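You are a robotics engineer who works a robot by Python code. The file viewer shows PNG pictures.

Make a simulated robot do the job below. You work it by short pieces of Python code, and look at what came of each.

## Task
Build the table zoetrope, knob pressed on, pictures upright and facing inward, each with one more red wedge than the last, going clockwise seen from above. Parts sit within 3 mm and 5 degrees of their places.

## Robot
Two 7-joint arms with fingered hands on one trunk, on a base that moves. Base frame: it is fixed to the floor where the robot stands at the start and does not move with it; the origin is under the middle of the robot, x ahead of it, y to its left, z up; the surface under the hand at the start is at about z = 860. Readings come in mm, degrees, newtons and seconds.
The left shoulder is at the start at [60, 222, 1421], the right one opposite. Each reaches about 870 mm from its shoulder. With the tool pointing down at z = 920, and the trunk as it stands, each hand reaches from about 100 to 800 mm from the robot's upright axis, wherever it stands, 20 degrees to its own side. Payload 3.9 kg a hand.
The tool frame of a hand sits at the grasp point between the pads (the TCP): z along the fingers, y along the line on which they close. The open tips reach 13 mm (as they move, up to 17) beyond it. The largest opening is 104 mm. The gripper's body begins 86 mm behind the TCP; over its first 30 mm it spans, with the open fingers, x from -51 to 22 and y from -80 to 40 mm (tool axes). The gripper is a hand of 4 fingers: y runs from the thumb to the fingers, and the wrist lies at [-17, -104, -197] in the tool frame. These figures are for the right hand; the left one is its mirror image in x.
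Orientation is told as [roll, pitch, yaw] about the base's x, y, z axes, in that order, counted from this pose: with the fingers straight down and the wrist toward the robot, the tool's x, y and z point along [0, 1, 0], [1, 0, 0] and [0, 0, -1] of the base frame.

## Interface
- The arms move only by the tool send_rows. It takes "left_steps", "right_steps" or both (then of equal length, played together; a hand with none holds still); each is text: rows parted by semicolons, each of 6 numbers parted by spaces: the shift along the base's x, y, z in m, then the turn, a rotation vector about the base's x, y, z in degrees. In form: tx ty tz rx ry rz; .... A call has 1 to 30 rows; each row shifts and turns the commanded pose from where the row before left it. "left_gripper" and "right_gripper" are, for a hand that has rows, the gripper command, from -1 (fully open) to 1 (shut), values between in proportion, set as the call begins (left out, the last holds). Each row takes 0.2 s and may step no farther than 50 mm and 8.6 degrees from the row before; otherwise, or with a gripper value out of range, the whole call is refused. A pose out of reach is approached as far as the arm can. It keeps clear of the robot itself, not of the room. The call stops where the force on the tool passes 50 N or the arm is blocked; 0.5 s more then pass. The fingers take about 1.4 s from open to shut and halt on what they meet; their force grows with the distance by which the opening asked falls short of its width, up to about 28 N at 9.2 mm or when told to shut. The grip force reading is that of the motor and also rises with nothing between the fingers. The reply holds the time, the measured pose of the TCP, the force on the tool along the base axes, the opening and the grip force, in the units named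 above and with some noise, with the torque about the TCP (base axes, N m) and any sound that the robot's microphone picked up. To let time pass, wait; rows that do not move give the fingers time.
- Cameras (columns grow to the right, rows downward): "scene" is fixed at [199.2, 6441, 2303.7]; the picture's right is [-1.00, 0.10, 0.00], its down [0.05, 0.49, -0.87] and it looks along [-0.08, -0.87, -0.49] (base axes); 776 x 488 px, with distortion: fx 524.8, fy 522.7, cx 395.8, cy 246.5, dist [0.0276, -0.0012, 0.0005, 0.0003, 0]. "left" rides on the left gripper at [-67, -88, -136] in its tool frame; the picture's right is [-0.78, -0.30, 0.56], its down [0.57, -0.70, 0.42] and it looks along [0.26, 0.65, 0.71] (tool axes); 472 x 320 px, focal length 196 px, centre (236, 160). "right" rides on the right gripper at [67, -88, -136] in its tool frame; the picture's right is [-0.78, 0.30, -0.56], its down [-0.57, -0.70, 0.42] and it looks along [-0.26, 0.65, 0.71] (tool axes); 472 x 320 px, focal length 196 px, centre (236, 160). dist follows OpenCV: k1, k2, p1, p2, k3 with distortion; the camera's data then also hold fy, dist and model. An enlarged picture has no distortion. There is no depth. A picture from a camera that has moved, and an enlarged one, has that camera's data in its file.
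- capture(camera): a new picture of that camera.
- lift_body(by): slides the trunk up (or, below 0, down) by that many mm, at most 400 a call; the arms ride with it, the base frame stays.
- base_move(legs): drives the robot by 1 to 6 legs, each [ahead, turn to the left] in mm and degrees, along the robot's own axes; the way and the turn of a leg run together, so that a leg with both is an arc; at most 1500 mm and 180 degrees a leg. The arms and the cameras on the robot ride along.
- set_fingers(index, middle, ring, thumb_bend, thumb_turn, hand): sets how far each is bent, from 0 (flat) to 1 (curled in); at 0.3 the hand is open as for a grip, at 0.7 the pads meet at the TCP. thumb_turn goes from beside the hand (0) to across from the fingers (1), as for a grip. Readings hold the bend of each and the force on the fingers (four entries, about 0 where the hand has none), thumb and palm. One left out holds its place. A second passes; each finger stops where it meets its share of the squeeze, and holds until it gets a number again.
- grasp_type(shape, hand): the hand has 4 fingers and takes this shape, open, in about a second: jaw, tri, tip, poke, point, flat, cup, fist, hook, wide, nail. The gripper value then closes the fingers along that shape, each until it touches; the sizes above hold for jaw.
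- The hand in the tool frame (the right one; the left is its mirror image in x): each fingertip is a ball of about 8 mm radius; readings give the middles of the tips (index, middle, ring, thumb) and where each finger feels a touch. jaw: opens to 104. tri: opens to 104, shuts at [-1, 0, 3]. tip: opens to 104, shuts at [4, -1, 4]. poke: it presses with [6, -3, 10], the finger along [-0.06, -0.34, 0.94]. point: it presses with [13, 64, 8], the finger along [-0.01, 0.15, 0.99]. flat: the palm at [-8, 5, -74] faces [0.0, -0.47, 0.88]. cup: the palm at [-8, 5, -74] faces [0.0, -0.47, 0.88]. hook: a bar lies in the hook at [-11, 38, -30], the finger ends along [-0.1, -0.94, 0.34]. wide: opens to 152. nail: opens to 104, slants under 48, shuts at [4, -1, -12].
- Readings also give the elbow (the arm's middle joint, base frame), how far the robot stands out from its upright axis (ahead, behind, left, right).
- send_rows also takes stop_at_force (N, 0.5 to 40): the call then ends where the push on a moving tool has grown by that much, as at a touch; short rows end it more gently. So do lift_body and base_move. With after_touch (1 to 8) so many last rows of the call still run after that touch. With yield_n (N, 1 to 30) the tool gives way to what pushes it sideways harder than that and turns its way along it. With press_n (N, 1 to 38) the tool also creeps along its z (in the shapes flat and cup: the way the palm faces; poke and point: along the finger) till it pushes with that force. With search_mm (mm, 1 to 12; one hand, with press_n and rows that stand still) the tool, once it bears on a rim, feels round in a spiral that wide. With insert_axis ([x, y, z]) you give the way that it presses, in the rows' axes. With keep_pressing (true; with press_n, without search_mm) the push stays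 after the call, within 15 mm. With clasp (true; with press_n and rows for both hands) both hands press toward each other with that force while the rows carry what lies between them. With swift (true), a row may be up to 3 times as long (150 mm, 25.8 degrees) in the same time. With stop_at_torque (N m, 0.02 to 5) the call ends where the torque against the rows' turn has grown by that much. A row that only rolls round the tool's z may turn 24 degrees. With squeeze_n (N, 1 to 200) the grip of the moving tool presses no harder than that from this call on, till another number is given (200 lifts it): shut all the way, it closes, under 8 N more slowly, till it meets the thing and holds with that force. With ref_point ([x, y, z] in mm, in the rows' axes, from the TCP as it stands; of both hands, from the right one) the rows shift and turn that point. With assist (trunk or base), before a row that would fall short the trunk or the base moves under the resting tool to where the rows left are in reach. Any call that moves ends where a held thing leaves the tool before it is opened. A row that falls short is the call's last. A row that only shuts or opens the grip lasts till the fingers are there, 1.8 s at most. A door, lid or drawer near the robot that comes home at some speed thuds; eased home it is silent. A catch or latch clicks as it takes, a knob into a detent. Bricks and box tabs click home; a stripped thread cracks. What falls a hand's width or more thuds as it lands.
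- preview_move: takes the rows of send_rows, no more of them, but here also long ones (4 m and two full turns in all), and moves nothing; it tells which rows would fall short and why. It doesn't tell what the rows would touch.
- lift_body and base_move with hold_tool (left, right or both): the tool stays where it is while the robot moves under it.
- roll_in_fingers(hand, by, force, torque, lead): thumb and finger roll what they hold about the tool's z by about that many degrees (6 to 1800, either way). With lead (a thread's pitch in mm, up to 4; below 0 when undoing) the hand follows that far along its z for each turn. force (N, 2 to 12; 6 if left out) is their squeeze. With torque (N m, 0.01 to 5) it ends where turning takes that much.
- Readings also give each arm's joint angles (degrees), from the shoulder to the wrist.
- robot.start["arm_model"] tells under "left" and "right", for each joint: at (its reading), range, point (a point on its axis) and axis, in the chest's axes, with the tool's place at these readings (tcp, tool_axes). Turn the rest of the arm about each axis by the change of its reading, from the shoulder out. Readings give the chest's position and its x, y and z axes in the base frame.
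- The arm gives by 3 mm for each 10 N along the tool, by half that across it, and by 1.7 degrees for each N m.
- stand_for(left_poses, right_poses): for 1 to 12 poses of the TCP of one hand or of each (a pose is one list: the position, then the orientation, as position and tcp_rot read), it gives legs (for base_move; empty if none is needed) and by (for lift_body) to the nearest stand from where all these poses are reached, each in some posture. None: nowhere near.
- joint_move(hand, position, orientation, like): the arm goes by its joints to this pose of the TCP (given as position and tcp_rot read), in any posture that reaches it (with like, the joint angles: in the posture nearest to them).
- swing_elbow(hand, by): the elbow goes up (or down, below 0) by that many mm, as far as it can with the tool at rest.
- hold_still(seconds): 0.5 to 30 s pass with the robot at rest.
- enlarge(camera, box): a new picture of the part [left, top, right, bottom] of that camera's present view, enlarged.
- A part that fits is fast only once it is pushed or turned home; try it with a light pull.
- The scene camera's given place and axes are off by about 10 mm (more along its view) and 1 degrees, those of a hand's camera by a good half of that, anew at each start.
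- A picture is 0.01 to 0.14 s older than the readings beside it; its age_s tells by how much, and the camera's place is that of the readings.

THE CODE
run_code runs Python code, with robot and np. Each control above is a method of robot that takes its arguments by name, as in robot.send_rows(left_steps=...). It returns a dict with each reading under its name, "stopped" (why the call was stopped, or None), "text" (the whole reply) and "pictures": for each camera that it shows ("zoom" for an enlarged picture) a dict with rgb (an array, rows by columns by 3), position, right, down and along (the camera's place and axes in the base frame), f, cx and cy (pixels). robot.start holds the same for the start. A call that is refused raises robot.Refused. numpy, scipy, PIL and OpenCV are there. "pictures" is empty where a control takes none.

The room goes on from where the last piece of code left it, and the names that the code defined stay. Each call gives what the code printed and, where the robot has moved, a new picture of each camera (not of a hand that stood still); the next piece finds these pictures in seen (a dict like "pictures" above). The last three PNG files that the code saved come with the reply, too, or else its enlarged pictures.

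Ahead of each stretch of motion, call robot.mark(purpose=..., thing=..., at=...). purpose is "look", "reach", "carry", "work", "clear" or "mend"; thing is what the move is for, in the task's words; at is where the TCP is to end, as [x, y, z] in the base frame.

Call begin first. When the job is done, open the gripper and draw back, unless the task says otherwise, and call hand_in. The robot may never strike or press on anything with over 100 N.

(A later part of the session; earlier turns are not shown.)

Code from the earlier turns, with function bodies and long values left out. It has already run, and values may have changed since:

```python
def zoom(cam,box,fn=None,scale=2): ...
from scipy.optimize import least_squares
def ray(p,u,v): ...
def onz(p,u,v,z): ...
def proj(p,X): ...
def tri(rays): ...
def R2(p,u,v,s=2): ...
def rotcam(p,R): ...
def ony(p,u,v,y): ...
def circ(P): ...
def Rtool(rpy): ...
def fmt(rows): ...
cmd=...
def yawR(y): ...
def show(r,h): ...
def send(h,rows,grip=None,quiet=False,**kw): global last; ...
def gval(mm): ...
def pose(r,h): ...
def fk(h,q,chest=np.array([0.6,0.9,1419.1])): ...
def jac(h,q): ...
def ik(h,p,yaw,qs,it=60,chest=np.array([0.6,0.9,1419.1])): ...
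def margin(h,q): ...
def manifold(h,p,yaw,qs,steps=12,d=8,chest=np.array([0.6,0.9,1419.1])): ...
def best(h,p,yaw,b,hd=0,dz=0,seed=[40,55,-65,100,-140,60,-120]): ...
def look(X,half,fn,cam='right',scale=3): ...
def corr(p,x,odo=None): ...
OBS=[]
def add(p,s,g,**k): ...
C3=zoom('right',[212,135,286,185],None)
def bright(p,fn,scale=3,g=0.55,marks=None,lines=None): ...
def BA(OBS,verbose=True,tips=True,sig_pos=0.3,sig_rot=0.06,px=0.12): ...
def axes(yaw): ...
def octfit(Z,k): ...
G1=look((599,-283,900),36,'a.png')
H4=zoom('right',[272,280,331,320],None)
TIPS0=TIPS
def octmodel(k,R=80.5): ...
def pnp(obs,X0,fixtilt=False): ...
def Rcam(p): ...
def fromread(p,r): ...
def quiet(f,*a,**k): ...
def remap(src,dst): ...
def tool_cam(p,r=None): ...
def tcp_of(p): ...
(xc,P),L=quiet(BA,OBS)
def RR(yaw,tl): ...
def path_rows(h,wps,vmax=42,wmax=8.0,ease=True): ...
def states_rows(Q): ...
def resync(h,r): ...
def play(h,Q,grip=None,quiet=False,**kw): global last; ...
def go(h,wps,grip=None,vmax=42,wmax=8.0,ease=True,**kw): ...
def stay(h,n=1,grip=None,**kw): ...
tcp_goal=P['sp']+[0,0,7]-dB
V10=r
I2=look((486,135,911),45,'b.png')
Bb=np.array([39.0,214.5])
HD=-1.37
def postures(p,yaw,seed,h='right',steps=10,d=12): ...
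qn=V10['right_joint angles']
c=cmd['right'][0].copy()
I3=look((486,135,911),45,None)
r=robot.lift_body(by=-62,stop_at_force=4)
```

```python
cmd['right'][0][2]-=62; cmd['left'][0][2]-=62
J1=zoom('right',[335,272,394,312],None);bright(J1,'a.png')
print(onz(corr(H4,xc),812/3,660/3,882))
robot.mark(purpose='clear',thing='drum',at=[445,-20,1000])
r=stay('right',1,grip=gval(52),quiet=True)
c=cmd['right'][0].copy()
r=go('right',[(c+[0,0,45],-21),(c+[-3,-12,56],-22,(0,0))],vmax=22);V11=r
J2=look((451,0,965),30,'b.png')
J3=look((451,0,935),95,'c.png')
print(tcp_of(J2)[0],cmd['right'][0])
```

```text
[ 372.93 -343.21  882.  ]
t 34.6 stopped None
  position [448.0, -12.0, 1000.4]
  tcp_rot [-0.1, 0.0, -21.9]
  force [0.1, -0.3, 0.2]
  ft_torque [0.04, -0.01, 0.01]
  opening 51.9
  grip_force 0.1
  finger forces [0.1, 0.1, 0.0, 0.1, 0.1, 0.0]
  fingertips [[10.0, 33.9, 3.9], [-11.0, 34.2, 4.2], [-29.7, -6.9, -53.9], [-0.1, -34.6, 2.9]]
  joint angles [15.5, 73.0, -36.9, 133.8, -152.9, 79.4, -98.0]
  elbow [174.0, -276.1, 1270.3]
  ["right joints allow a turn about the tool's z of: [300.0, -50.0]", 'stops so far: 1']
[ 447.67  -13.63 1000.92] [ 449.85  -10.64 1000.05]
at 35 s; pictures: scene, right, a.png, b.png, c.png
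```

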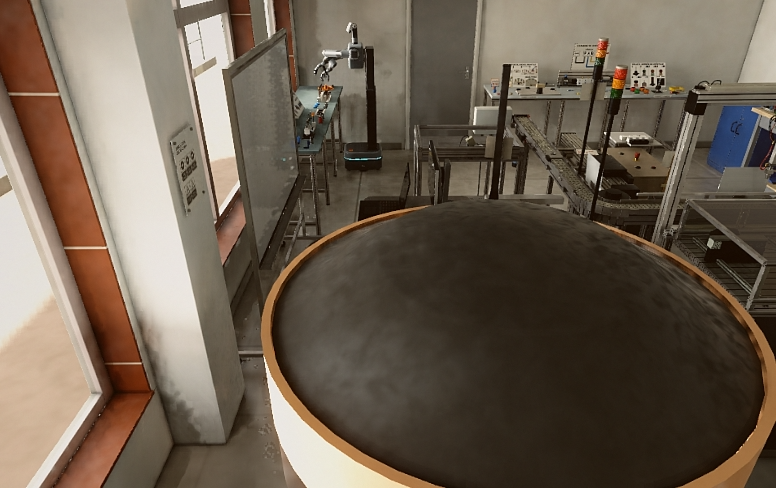

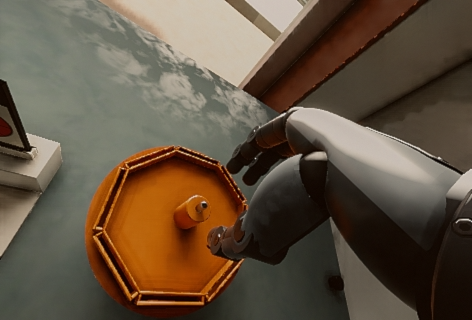

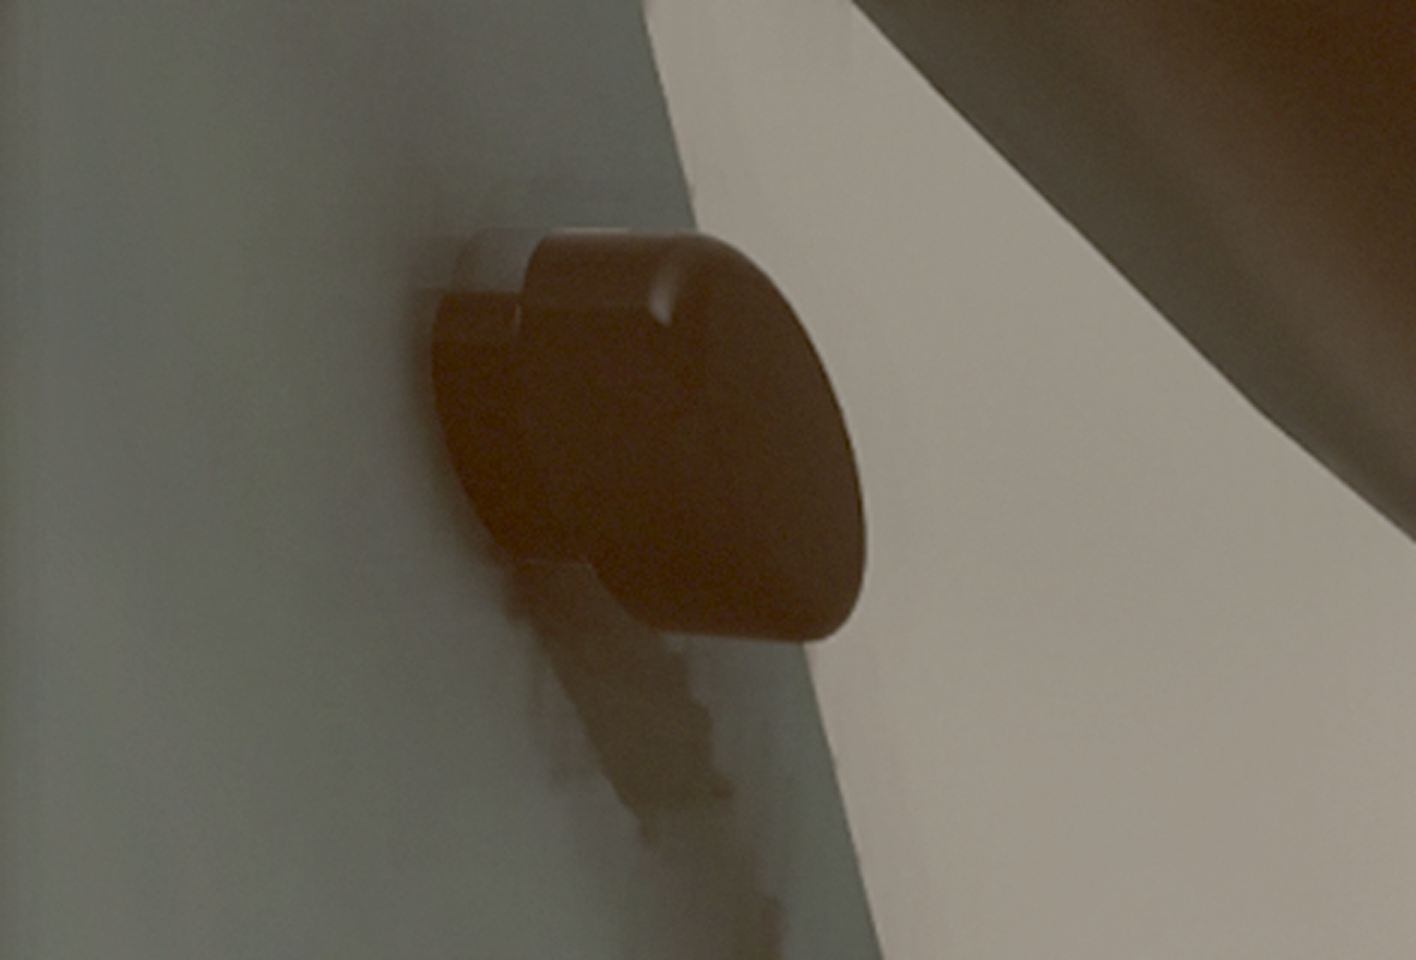

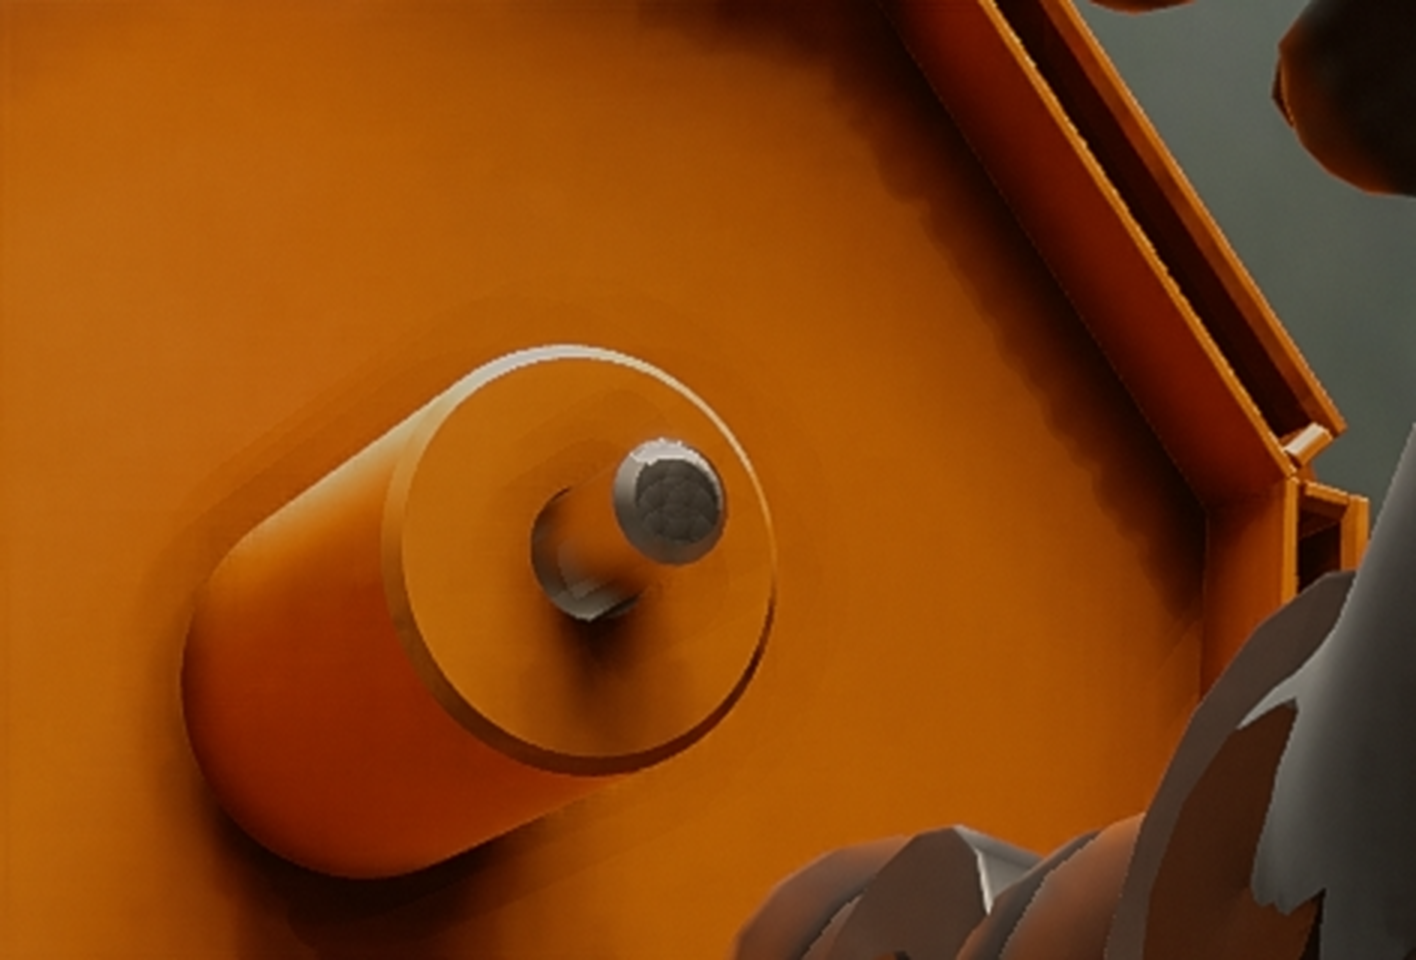

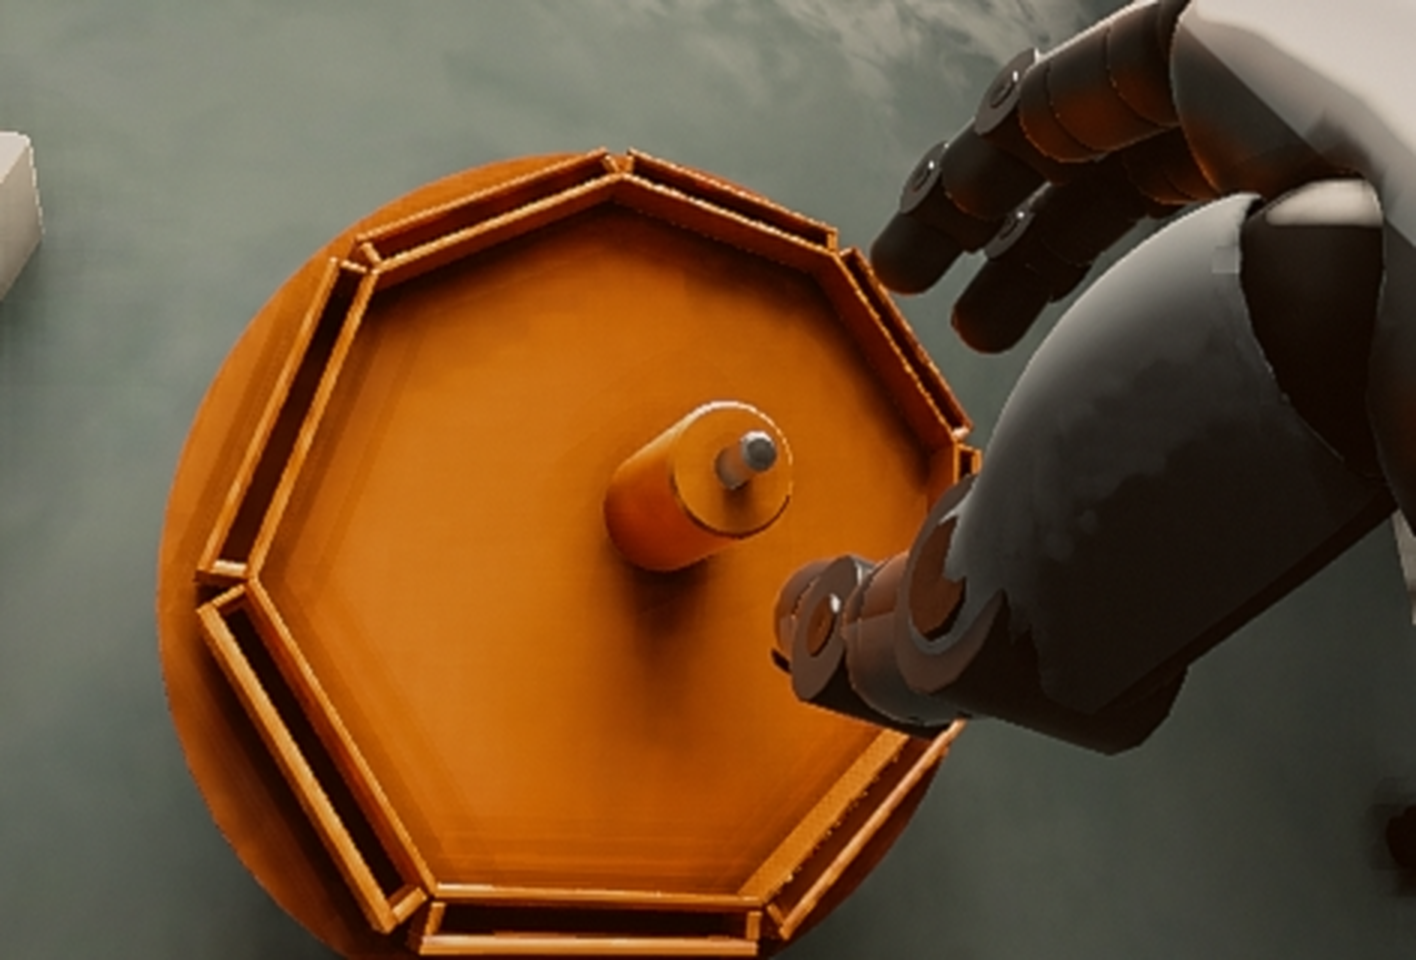

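```python
add(J2,3,5,sp=(674,497))
(xc,P),L=quiet(BA,OBS);print(L[0]);print(P['sp'],L[-2])
print(tri([ray(corr(H4,xc),812/3,660/3),ray(corr(J1,xc),762/3,438/3)]),onz(corr(J1,xc),762/3,438/3,882))
print('hub top', ony(corr(J2,xc),588/3,556/3,P['sp'][1]))
DZ=-60
def postures(p,yaw,seed,h='right',steps=10,d=12):
    Rb=yawR(HD).as_matrix();o=np.r_[Bb,DZ];pl=Rb.T@(np.array(p,float)-o)
    for q in manifold(h,pl,yaw-HD,seed,steps=steps,d=d):
        if margin(h,q).min()>-3 and np.linalg.norm(fk(h,q)[0]-pl)<1:
            E=Rb@fk(h,q)[2][3]+o
            print('   ',q.round(0),'elbow',E.round(0),'wall',round(E[1]+445+0.085*E[0]-76),'margin',margin(h,q).min().round(0),'j',margin(h,q).argmin()+1)
for yaw in(-35,-50,-65):
    print(yaw);postures((373,-343,880),yaw,[-10,65,-15,100,-140,50,-130],steps=8,d=14)
K1=zoom('right',[85,215,150,305],'a.png',3)
K2=zoom('right',[115,140,190,180],'b.png',3)
K3=zoom('right',[125,280,215,315],'c.png',3)
```

```text
cost 54.3 rot deg [ 0.11  0.36 -0.19] +- [0.09 0.09 0.1 ] trans [ 3.88 -1.21 -4.77] +- [0.73 0.76 2.62] odo [-0.13  2.44] 0.0412671097654416
[448.51   1.17 972.91] G rot [[0.01, 0.01, 0.0], [-0.01, -0.02, -0.1], [0.0, 0.01, 0.02], [-0.03, -0.02, 0.07], [-0.02, 0.05, -0.02], [0.05, -0.01, 0.01]] G pos [[-0.04, 0.02, 0.04], [-0.0, 0.18, -0.23], [0.12, -0.21, 0.13], [-0.08, 0.05, -0.01], [0.07, 0.31, -0.03], [-0.1, -0.37, 0.06]]
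(array([ 372.96, -339.71,  885.98]), [np.float64(0.344066033985615), np.float64(0.3440660339855754)]) [ 372.9  -348.31  882.  ]
hub top [447.17   1.17 961.29]
-35
    [ -33.   36.   25.   95. -140.   43. -170.] elbow [ -33. -178. 1163.] wall 189 margin 2.0 j 7
    [ -35.   45.   20.   95. -139.   40. -161.] elbow [ -34. -207. 1192.] wall 159 margin 11.0 j 7
    [ -37.   53.   15.   95. -138.   36. -152.] elbow [ -27. -233. 1222.] wall 134 margin 20.0 j 7
    [ -37.   61.   10.   95. -138.   33. -143.] elbow [ -15. -254. 1252.] wall 113 margin 26.0 j 5
    [ -38.   69.    5.   95. -139.   30. -133.] elbow [   1. -271. 1280.] wall 98 margin 25.0 j 5
    [ -37.   76.   -1.   95. -141.   27. -123.] elbow [  21. -284. 1305.] wall 87 margin 23.0 j 5
    [ -34.   83.   -7.   96. -144.   25. -113.] elbow [  40. -292. 1326.] wall 81 margin 20.0 j 5
    [ -31.   88.  -13.   97. -148.   24. -103.] elbow [  60. -296. 1344.] wall 78 margin 16.0 j 5
    [ -25.   92.  -21.   98. -152.   24.  -95.] elbow [  77. -299. 1357.] wall 77 margin 12.0 j 5
    [ -19.   95.  -30.   99. -155.   24.  -88.] elbow [  91. -299. 1367.] wall 77 margin 9.0 j 5
    [ -11.   97.  -39.  100. -158.   24.  -82.] elbow [ 103. -299. 1375.] wall 78 margin 6.0 j 5
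    [  -3.   99.  -49.  101. -161.   24.  -77.] elbow [ 113. -299. 1380.] wall 79 margin 3.0 j 5
    [   6.  100.  -58.  101. -163.   24.  -73.] elbow [ 121. -299. 1385.] wall 81 margin 1.0 j 5
    [  15.  100.  -68.  102. -166.   24.  -69.] elbow [ 129. -298. 1389.] wall 82 margin -2.0 j 5
-50
    [ -22.   12.   39.  102. -162.   56. -171.] elbow [   6.  -81. 1094.] wall 288 margin 1.0 j 7
    [ -26.   20.   34.  101. -160.   55. -162.] elbow [ -12. -114. 1112.] wall 254 margin 4.0 j 5
    [ -29.   28.   28.  101. -158.   53. -153.] elbow [ -23. -148. 1135.] wall 219 margin 6.0 j 5
    [ -32.   37.   23.  100. -156.   51. -144.] elbow [ -28. -180. 1162.] wall 186 margin 8.0 j 5
    [ -33.   45.   18.  100. -154.   49. -135.] elbow [ -27. -210. 1191.] wall 156 margin 10.0 j 5
    [ -35.   54.   13.   99. -153.   47. -126.] elbow [ -18. -237. 1222.] wall 131 margin 11.0 j 5
    [ -35.   63.    7.   99. -151.   44. -116.] elbow [  -4. -259. 1252.] wall 109 margin 13.0 j 5
    [ -34.   71.    2.   99. -151.   42. -107.] elbow [  16. -277. 1282.] wall 94 margin 13.0 j 5
    [ -32.   79.   -5.   99. -151.   40.  -98.] elbow [  38. -288. 1308.] wall 84 margin 13.0 j 5
    [ -28.   85.  -13.  100. -151.   39.  -90.] elbow [  60. -295. 1330.] wall 79 margin 13.0 j 5
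    [ -22.   90.  -22.  100. -152.   37.  -84.] elbow [  79. -299. 1347.] wall 77 margin 12.0 j 5
    [ -14.   94.  -32.  101. -153.   37.  -78.] elbow [  96. -300. 1359.] wall 77 margin 11.0 j 5
    [  -6.   96.  -42.  101. -154.   36.  -74.] elbow [ 109. -300. 1367.] wall 78 margin 10.0 j 5
    [   2.   97.  -52.  102. -155.   36.  -70.] elbow [ 119. -299. 1374.] wall 80 margin 9.0 j 5
    [  11.   98.  -62.  102. -156.   35.  -67.] elbow [ 129. -299. 1379.] wall 81 margin 8.0 j 5
    [  20.   99.  -73.  103. -157.   35.  -64.] elbow [ 137. -298. 1384.] wall 83 margin 7.0 j 5
-65
    [ -29.   40.   19.  102. -165.   61. -121.] elbow [ -15. -193. 1165.] wall 175 margin -1.0 j 5
    [ -31.   49.   14.  102. -162.   60. -113.] elbow [ -10. -223. 1195.] wall 146 margin 2.0 j 5
    [ -31.   58.    8.  101. -159.   58. -105.] elbow [   2. -248. 1226.] wall 121 margin 5.0 j 5
    [ -30.   66.    2.  100. -156.   56.  -96.] elbow [  19. -269. 1257.] wall 102 margin 8.0 j 5
    [ -28.   74.   -5.  100. -153.   54.  -89.] elbow [  40. -284. 1285.] wall 89 margin 11.0 j 5
    [ -24.   81.  -14.  100. -151.   52.  -82.] elbow [  62. -293. 1310.] wall 81 margin 13.0 j 5
    [ -18.   87.  -23.  100. -150.   50.  -76.] elbow [  83. -298. 1329.] wall 78 margin 14.0 j 5
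    [ -11.   91.  -33.  101. -149.   49.  -71.] elbow [ 100. -299. 1344.] wall 78 margin 15.0 j 5
    [  -2.   93.  -43.  101. -148.   48.  -68.] elbow [ 114. -300. 1354.] wall 79 margin 16.0 j 5
    [   6.   95.  -53.  101. -148.   47.  -64.] elbow [ 126. -299. 1363.] wall 80 margin 16.0 j 5
    [  15.   96.  -64.  102. -148.   46.  -62.] elbow [ 137. -299. 1369.] wall 82 margin 16.0 j 5
    [  24.   97.  -74.  102. -149.   45.  -59.] elbow [ 146. -297. 1375.] wall 84 margin 15.0 j 5
at 35 s; pictures: a.png, b.png, c.png
```

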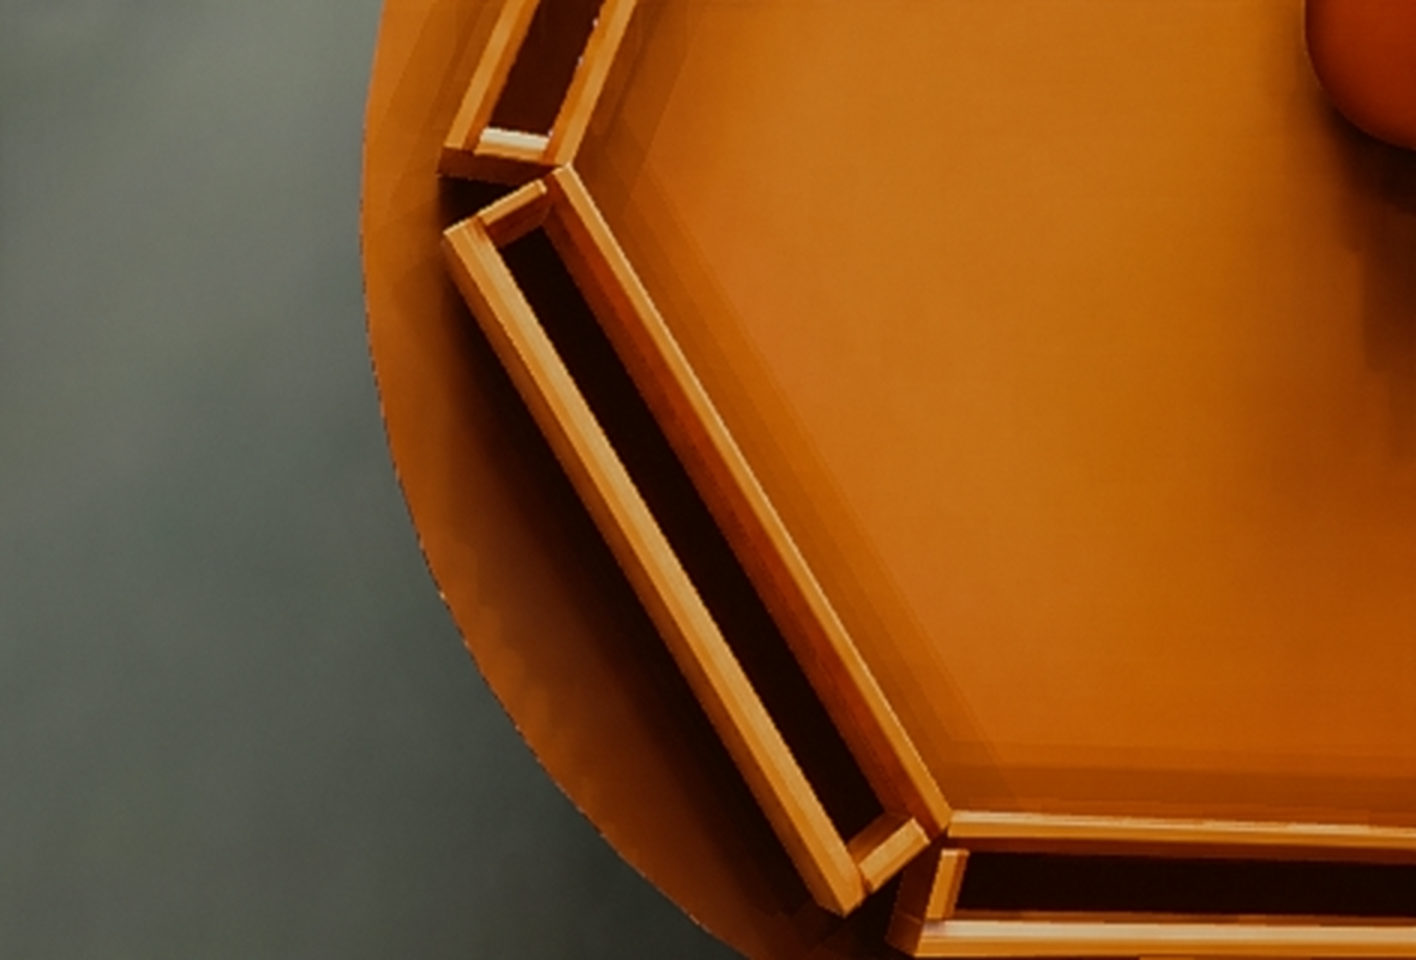

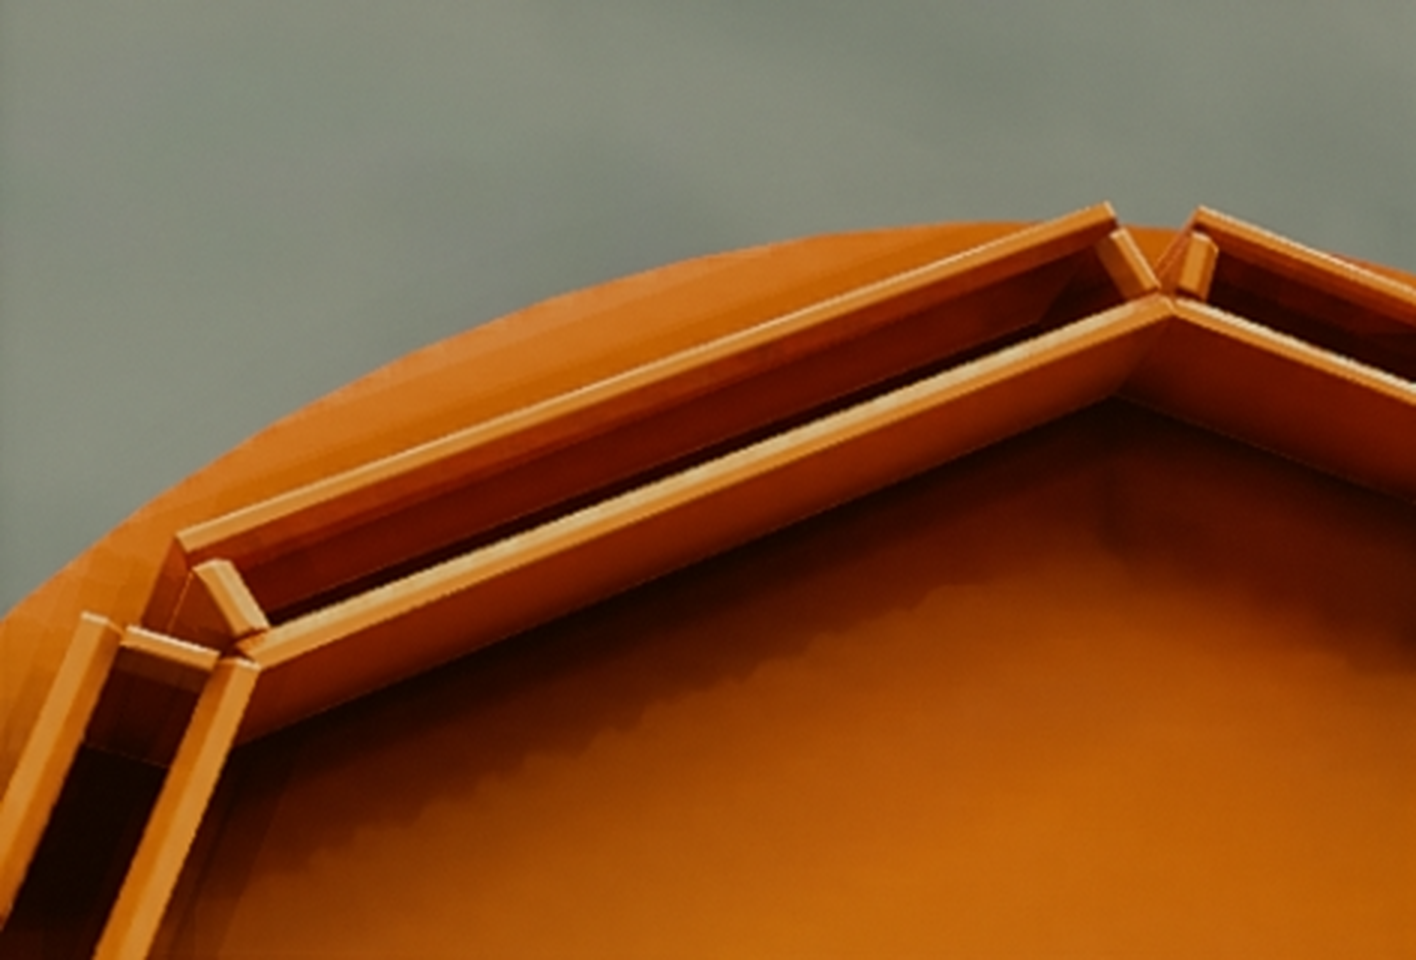

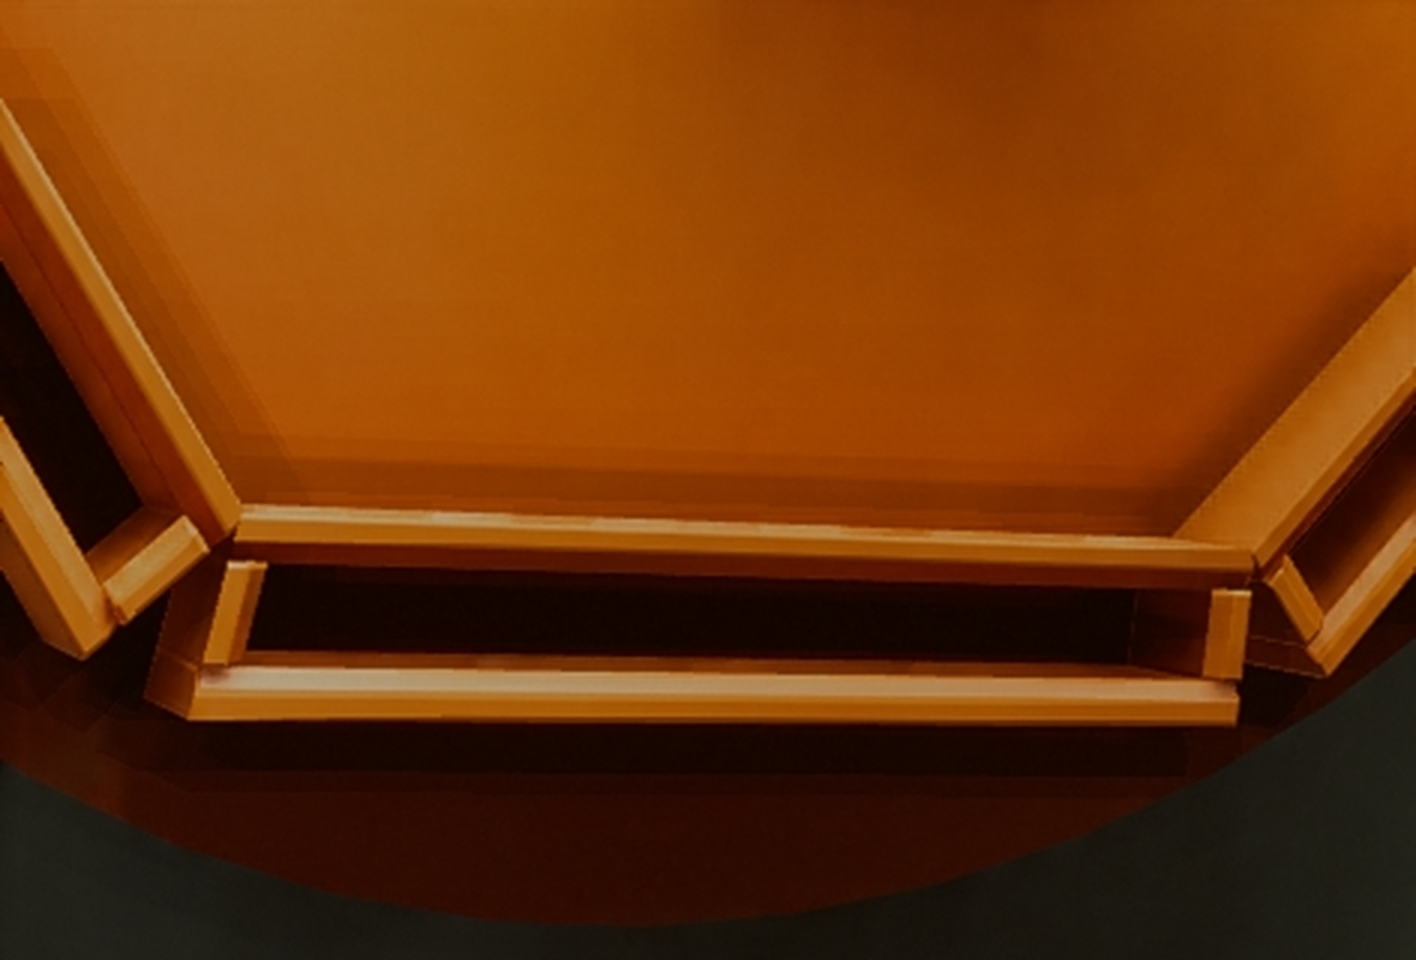

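```python
robot.mark(purpose='reach',thing='knob',at=[373,-341,881])
print(robot.preview_move(right_steps=fmt(path_rows('right',[((400,-230,985),-33),((373,-338,935),-38),((373,-341,880),-38)])[0]))['text'])
r=go('right',[((400,-230,985),-33),((375,-338,932),-38)],vmax=38,grip=gval(56));V12=r
L1=look((373,-341,875),26,None);bright(L1,'a.png')
print(tcp_of(L1)[0],cmd['right'][0],r['stands out'])
```

```text
every row is in reach
right fingertips at the last pose, as now bent (base frame): [[405.0, -355.0, 877.0], [392.0, -372.0, 877.0], [349.0, -362.0, 935.0], [345.0, -321.0, 879.0]]
t 37.2 stopped None
  position [374.7, -339.3, 932.8]
  tcp_rot [0.1, 0.0, -37.8]
  force [-0.2, 0.3, 0.2]
  ft_torque [-0.03, -0.04, -0.03]
  opening 54.7
  grip_force 0.0
  finger forces [0.0, 0.0, 0.1, 0.0, 0.1, 0.0]
  fingertips [[10.8, 34.4, 4.0], [-10.1, 34.6, 2.5], [-29.7, -6.9, -53.9], [0.2, -35.8, 2.7]]
  joint angles [-11.5, 108.6, -38.1, 107.7, -152.3, 25.2, -76.0]
  elbow [112.2, -290.7, 1430.7]
  ["right joints allow a turn about the tool's z of: [340.0, -30.0]", 'stops so far: 1']
[ 374.88 -338.29  933.77] [ 375. -338.  932.] [505.0, 243.0, 583.0, 604.0]
at 37 s; pictures: scene, right, a.png
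```

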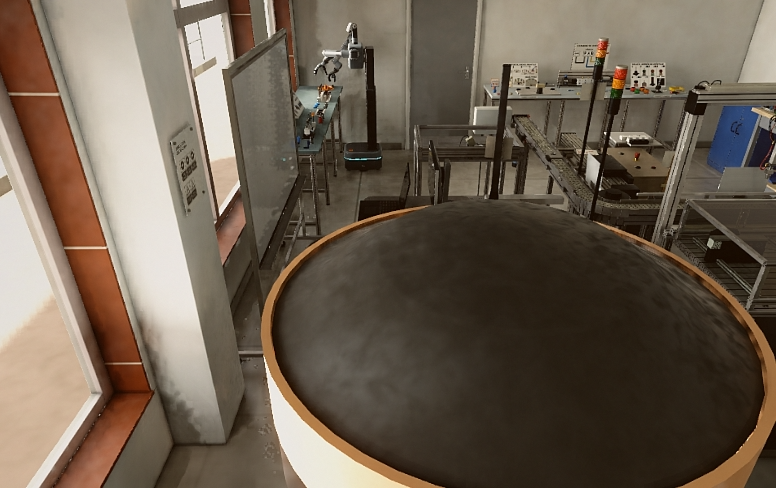

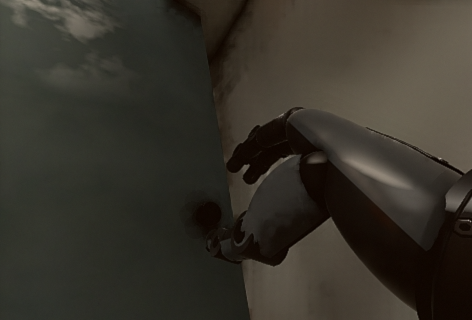

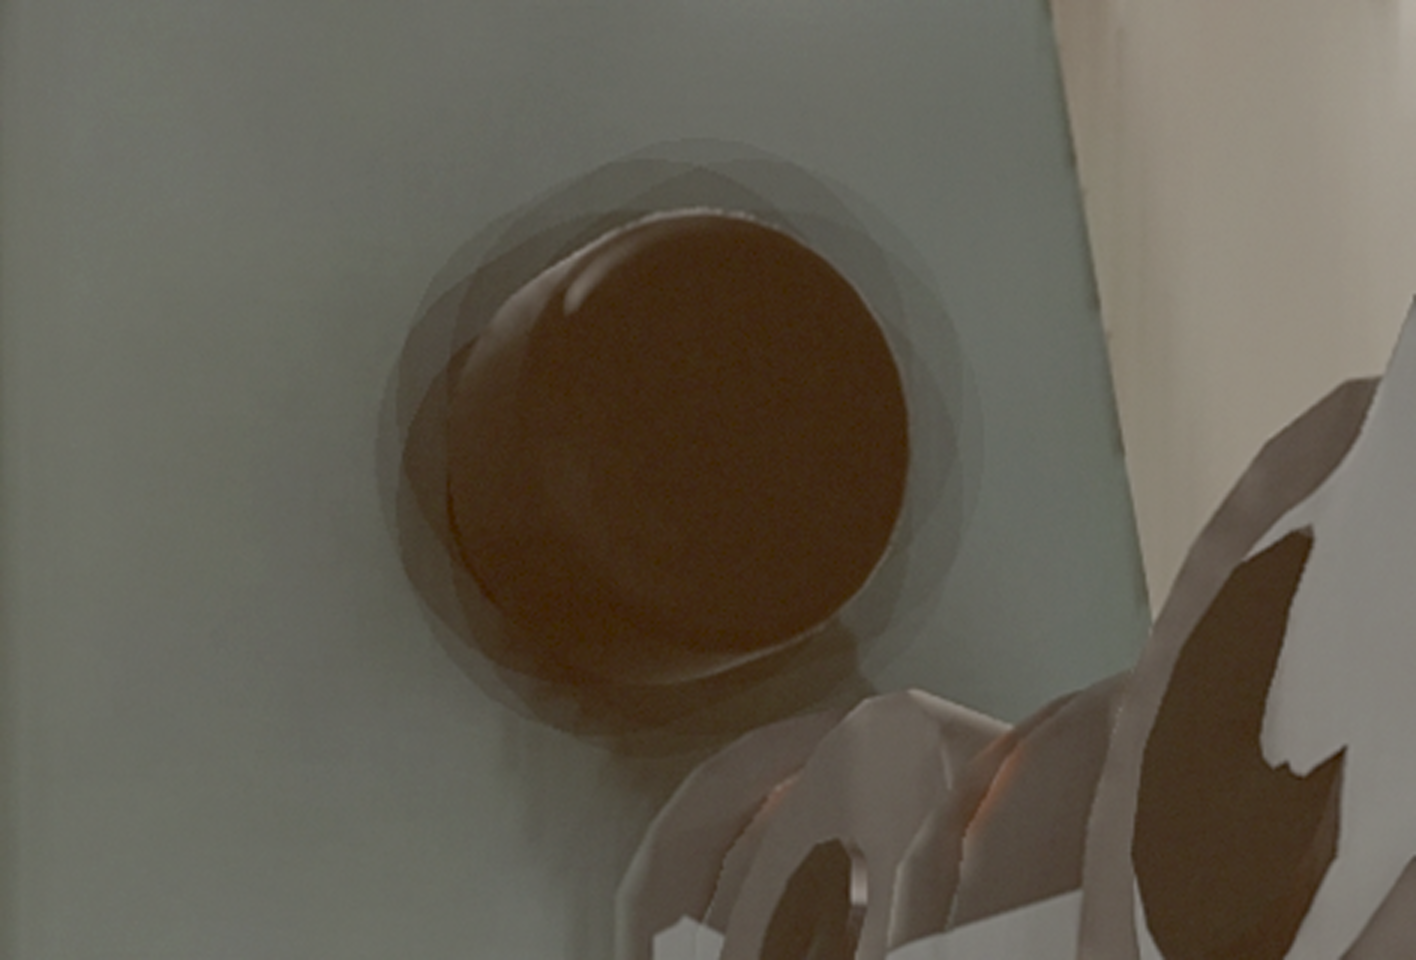

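```python
TIPS=[(tool_cam(G1),3,660,487,np.array([-1.7,-0.7,-13.]))]+[(tool_cam(C3),)+t[1:] for t in TIPS0]
import inspect
XP=np.array([3.84,-1.0,-1.05])
def BA2(OBS,sig_pos=0.8,sig_rot=0.07,px=0.15,verbose=True,extra=None):
    names=sorted({o[4] for o in OBS}); groups=sorted({o[5] for o in OBS});ng=len(groups)
    X0=[]
    for n in names:
        rs=[ray(o[0],o[2]/o[1],o[3]/o[1]) for o in OBS if o[4]==n]
        X0.append(tri(rs)[0])
    def unpack(v): return v[:6],v[6:9],v[9:9+6*ng].reshape(ng,6),dict(zip(names,v[9+6*ng:].reshape(-1,3)))
    def res(v,det=False):
        x,odo,G,P=unpack(v);out=[];D=[];cache={}
        for p,s,u,w,n,g in OBS:
            if id(p) not in cache: cache[id(p)]=corr(p,x+G[groups.index(g)],odo if g==0 else None)
            e=(proj(cache[id(p)],P[n])[0]-np.array([u,w])/s)*196/p['f'];out+=list(e/(px*(2.5 if n[0] in 'vk' else 1)));D.append((n,g,e))
        for p,s,u,w,X in TIPS:
            e=(proj(corr(p,x),X)[0]-np.array([u,w])/s)*196/p['f'];out+=list(e/1.0)
        out+=list(x[:3]/np.radians(0.6))+list((x[3:]-XP)/[3,3,0.8])+list(odo/[8,8,0.01])
        out+=list((G[:,:3]/np.radians(sig_rot)).ravel())+list((G[:,3:]/sig_pos).ravel())
        out+=list((P['sp']-P['wa'])[:2]/0.1)+list(((P['s1']+P['s2'])/2-P['sp'])[:2]/0.15)+[(P['s1'][2]-P['s2'][2])/0.15,(P['r1'][2]-P['r2'][2])/0.3]
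        vs=[n for n in names if n[0]=='v'];Z=np.array([P[n] for n in vs]);k=np.array([int(n[1:]) for n in vs])
        A=np.c_[np.ones(len(k)),np.exp(1j*k*np.pi/4)];zc=Z[:,0]+1j*Z[:,1];sol=np.linalg.lstsq(A,zc,rcond=None)[0];e=zc-A@sol
        out+=list(e.real/0.3)+list(e.imag/0.3)+list((Z[:,2]-Z[:,2].mean())/0.3)+[(P['hub'][0]-sol[0].real)/0.3,(P['hub'][1]-sol[0].imag)/0.3]
        if extra: out+=list(extra(P))
        if det: return D,abs(sol[1]),Z[:,2].mean()
        return np.array(out)
    s=least_squares(res,np.r_[np.zeros(3),XP,np.zeros(3+6*ng),np.ravel(X0)],x_scale='jac',loss='soft_l1',f_scale=2)
    x,odo,G,P=unpack(s.x);sd=np.sqrt(np.diag(np.linalg.pinv(s.jac.T@s.jac)))
    if verbose:
        D,R,zo=res(s.x,True)
        print('cost',s.cost.round(1),'rot',np.degrees(x[:3]),'+-',np.degrees(sd[:3]),'trans',x[3:],'+-',sd[3:6],'octR',R.round(2),zo.round(1))
        for i,n in enumerate(names):
            if n[0]!='v': print(n,P[n],'+-',sd[9+6*ng+3*i:12+6*ng+3*i])
        print('big',[(n,g,e.round(2)) for n,g,e in D if np.abs(e).max()>0.3 and n[0]!='v']);print('Gpos',dict(zip(groups,G[:,3:].round(1).tolist())))
    return x,P,dict(zip(groups,G))
add(I2,3,6,r1=(727,299),r2=(488,667))
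add(H4,3,4,knob=(759,655));add(J1,3,7,knob=(694,436));add(L1,3,8,knob=(679,447))
xc,P,GG=BA2(OBS)
```

```text
cost 17.8 rot [ 0.1   0.44 -0.17] +- [0.11 0.12 0.12] trans [ 3.95 -0.85 -1.06] +- [0.65 0.65 0.78] octR 80.47 878.9
hub [ 574.08 -275.61  904.85] +- [1.07 1.59 1.86]
knob [ 374.   -343.75  878.11] +- [0.95 1.84 1.93]
r1 [506.36 133.82 911.31] +- [1.07 0.81 1.86]
r2 [467.97 136.7  911.34] +- [0.99 0.8  1.88]
s1 [454.29  44.49 879.77] +- [0.86 0.78 1.91]
s2 [446.77 -46.61 879.78] +- [0.78 0.92 1.91]
sp [450.52  -0.99 969.46] +- [0.78 0.81 1.62]
wa [450.47  -0.94 915.84] +- [0.79 0.82 1.88]
big []
Gpos {0: [-0.0, 0.0, 0.0], 1: [0.2, 0.6, -0.5], 2: [0.3, -0.3, 0.2], 3: [-0.2, -0.3, 0.1], 4: [0.2, 0.2, 0.0], 5: [-0.5, -0.7, 0.1], 6: [0.1, -0.0, 0.2], 7: [0.0, 0.2, -0.2], 8: [-0.1, 0.4, -0.1]}
at 37 s; pictures: none, as the robot has not moved
```

```python
tg=np.array([375.9,-343.3,881.5])+[0.2,0.6,-1.0]
r=go('right',[(np.r_[tg[:2],908],-38)],vmax=14,ease=False,quiet=True)
r=go('right',[(tg,-38)],vmax=5,ease=False,stop_at_force=4);V13=r
L2=look((374,-344,878),30,None);bright(L2,'a.png',marks=proj(corr(L2,xc),np.array([[374.2,-344.1,877.5]])))
print(tcp_of(L2)[0],cmd['right'][0])
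```

```text
t 39.9 stopped None
  position [376.2, -343.7, 880.7]
  tcp_rot [0.1, 0.0, -37.8]
  force [-0.5, 0.1, 0.5]
  ft_torque [0.01, -0.01, 0.01]
  opening 54.7
  grip_force 0.0
  finger forces [0.0, 0.0, 0.0, 0.0, 0.0, 0.0]
  fingertips [[10.8, 34.4, 4.0], [-10.1, 34.6, 2.5], [-29.7, -6.9, -53.9], [0.2, -35.8, 2.7]]
  joint angles [-10.0, 97.1, -39.3, 100.0, -156.2, 26.0, -81.3]
  elbow [105.2, -298.2, 1372.9]
  ["right joints allow a turn about the tool's z of: [360.0, -130.0]", 'stops so far: 1']
[ 375.58 -342.73  881.6 ] [ 376.1 -342.7  880.5]
at 40 s; pictures: scene, right, a.png
```

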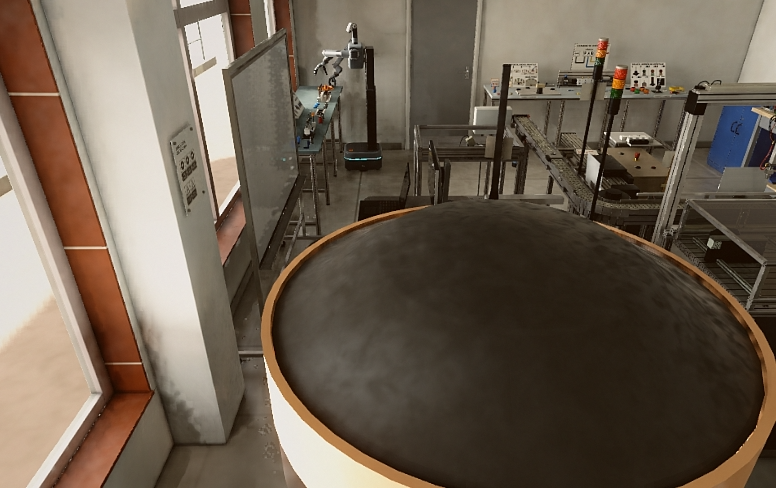

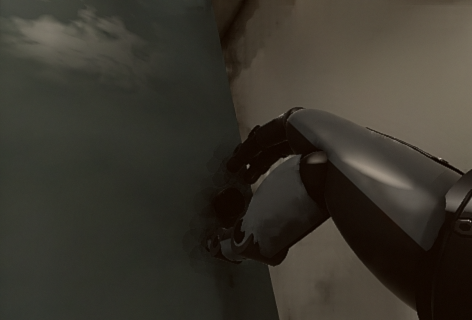

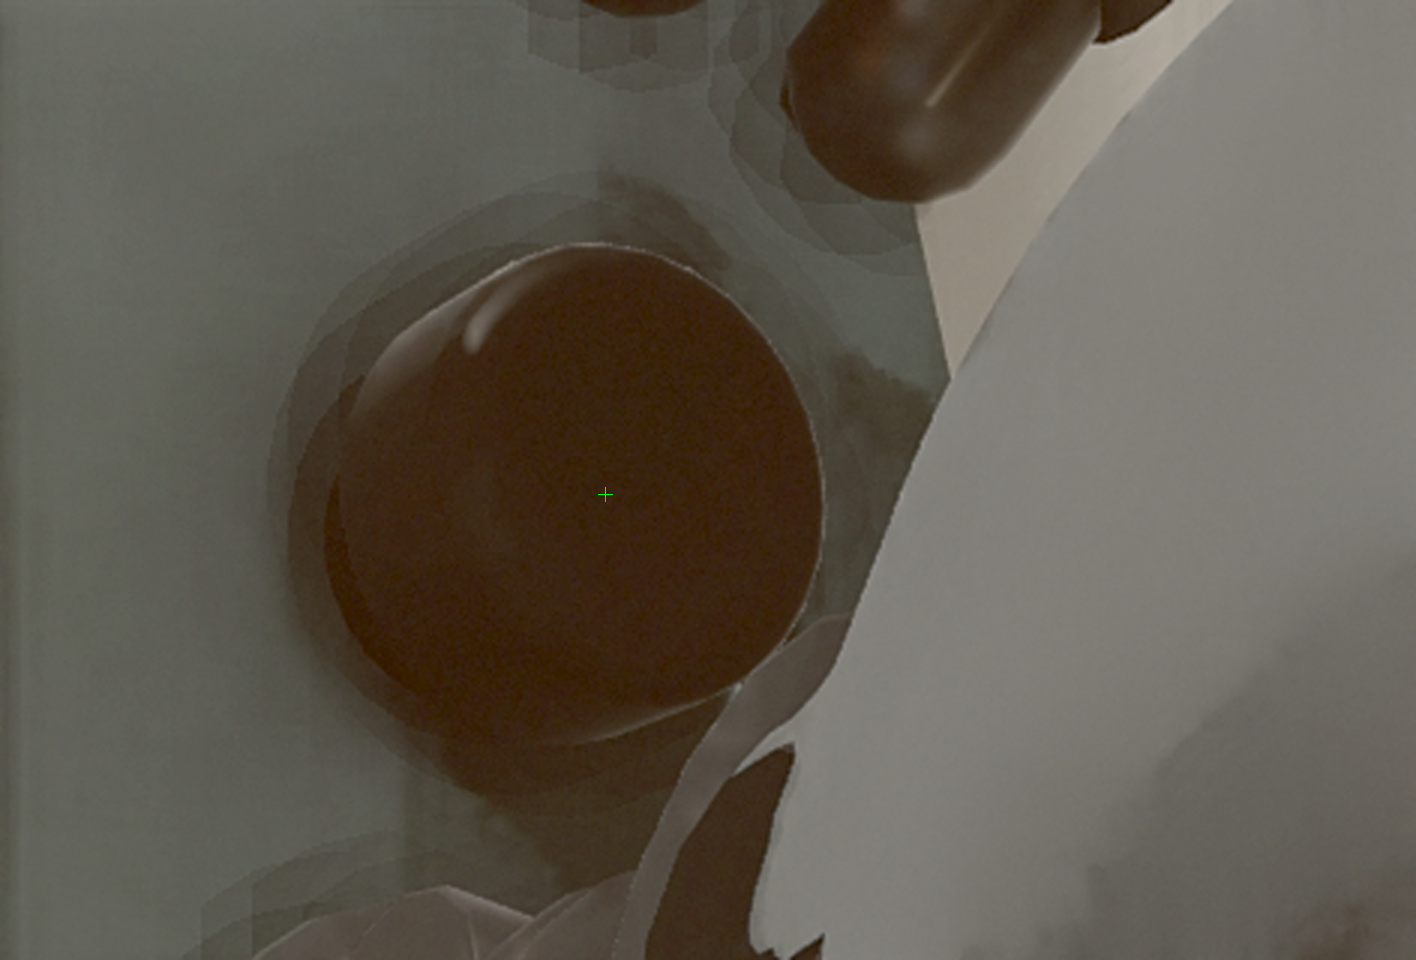

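```python
zk=zoom('scene',[322,81,338,91],None);bright(zk,'a.png',scale=2)
```

```text
at 40 s; pictures: a.png
```

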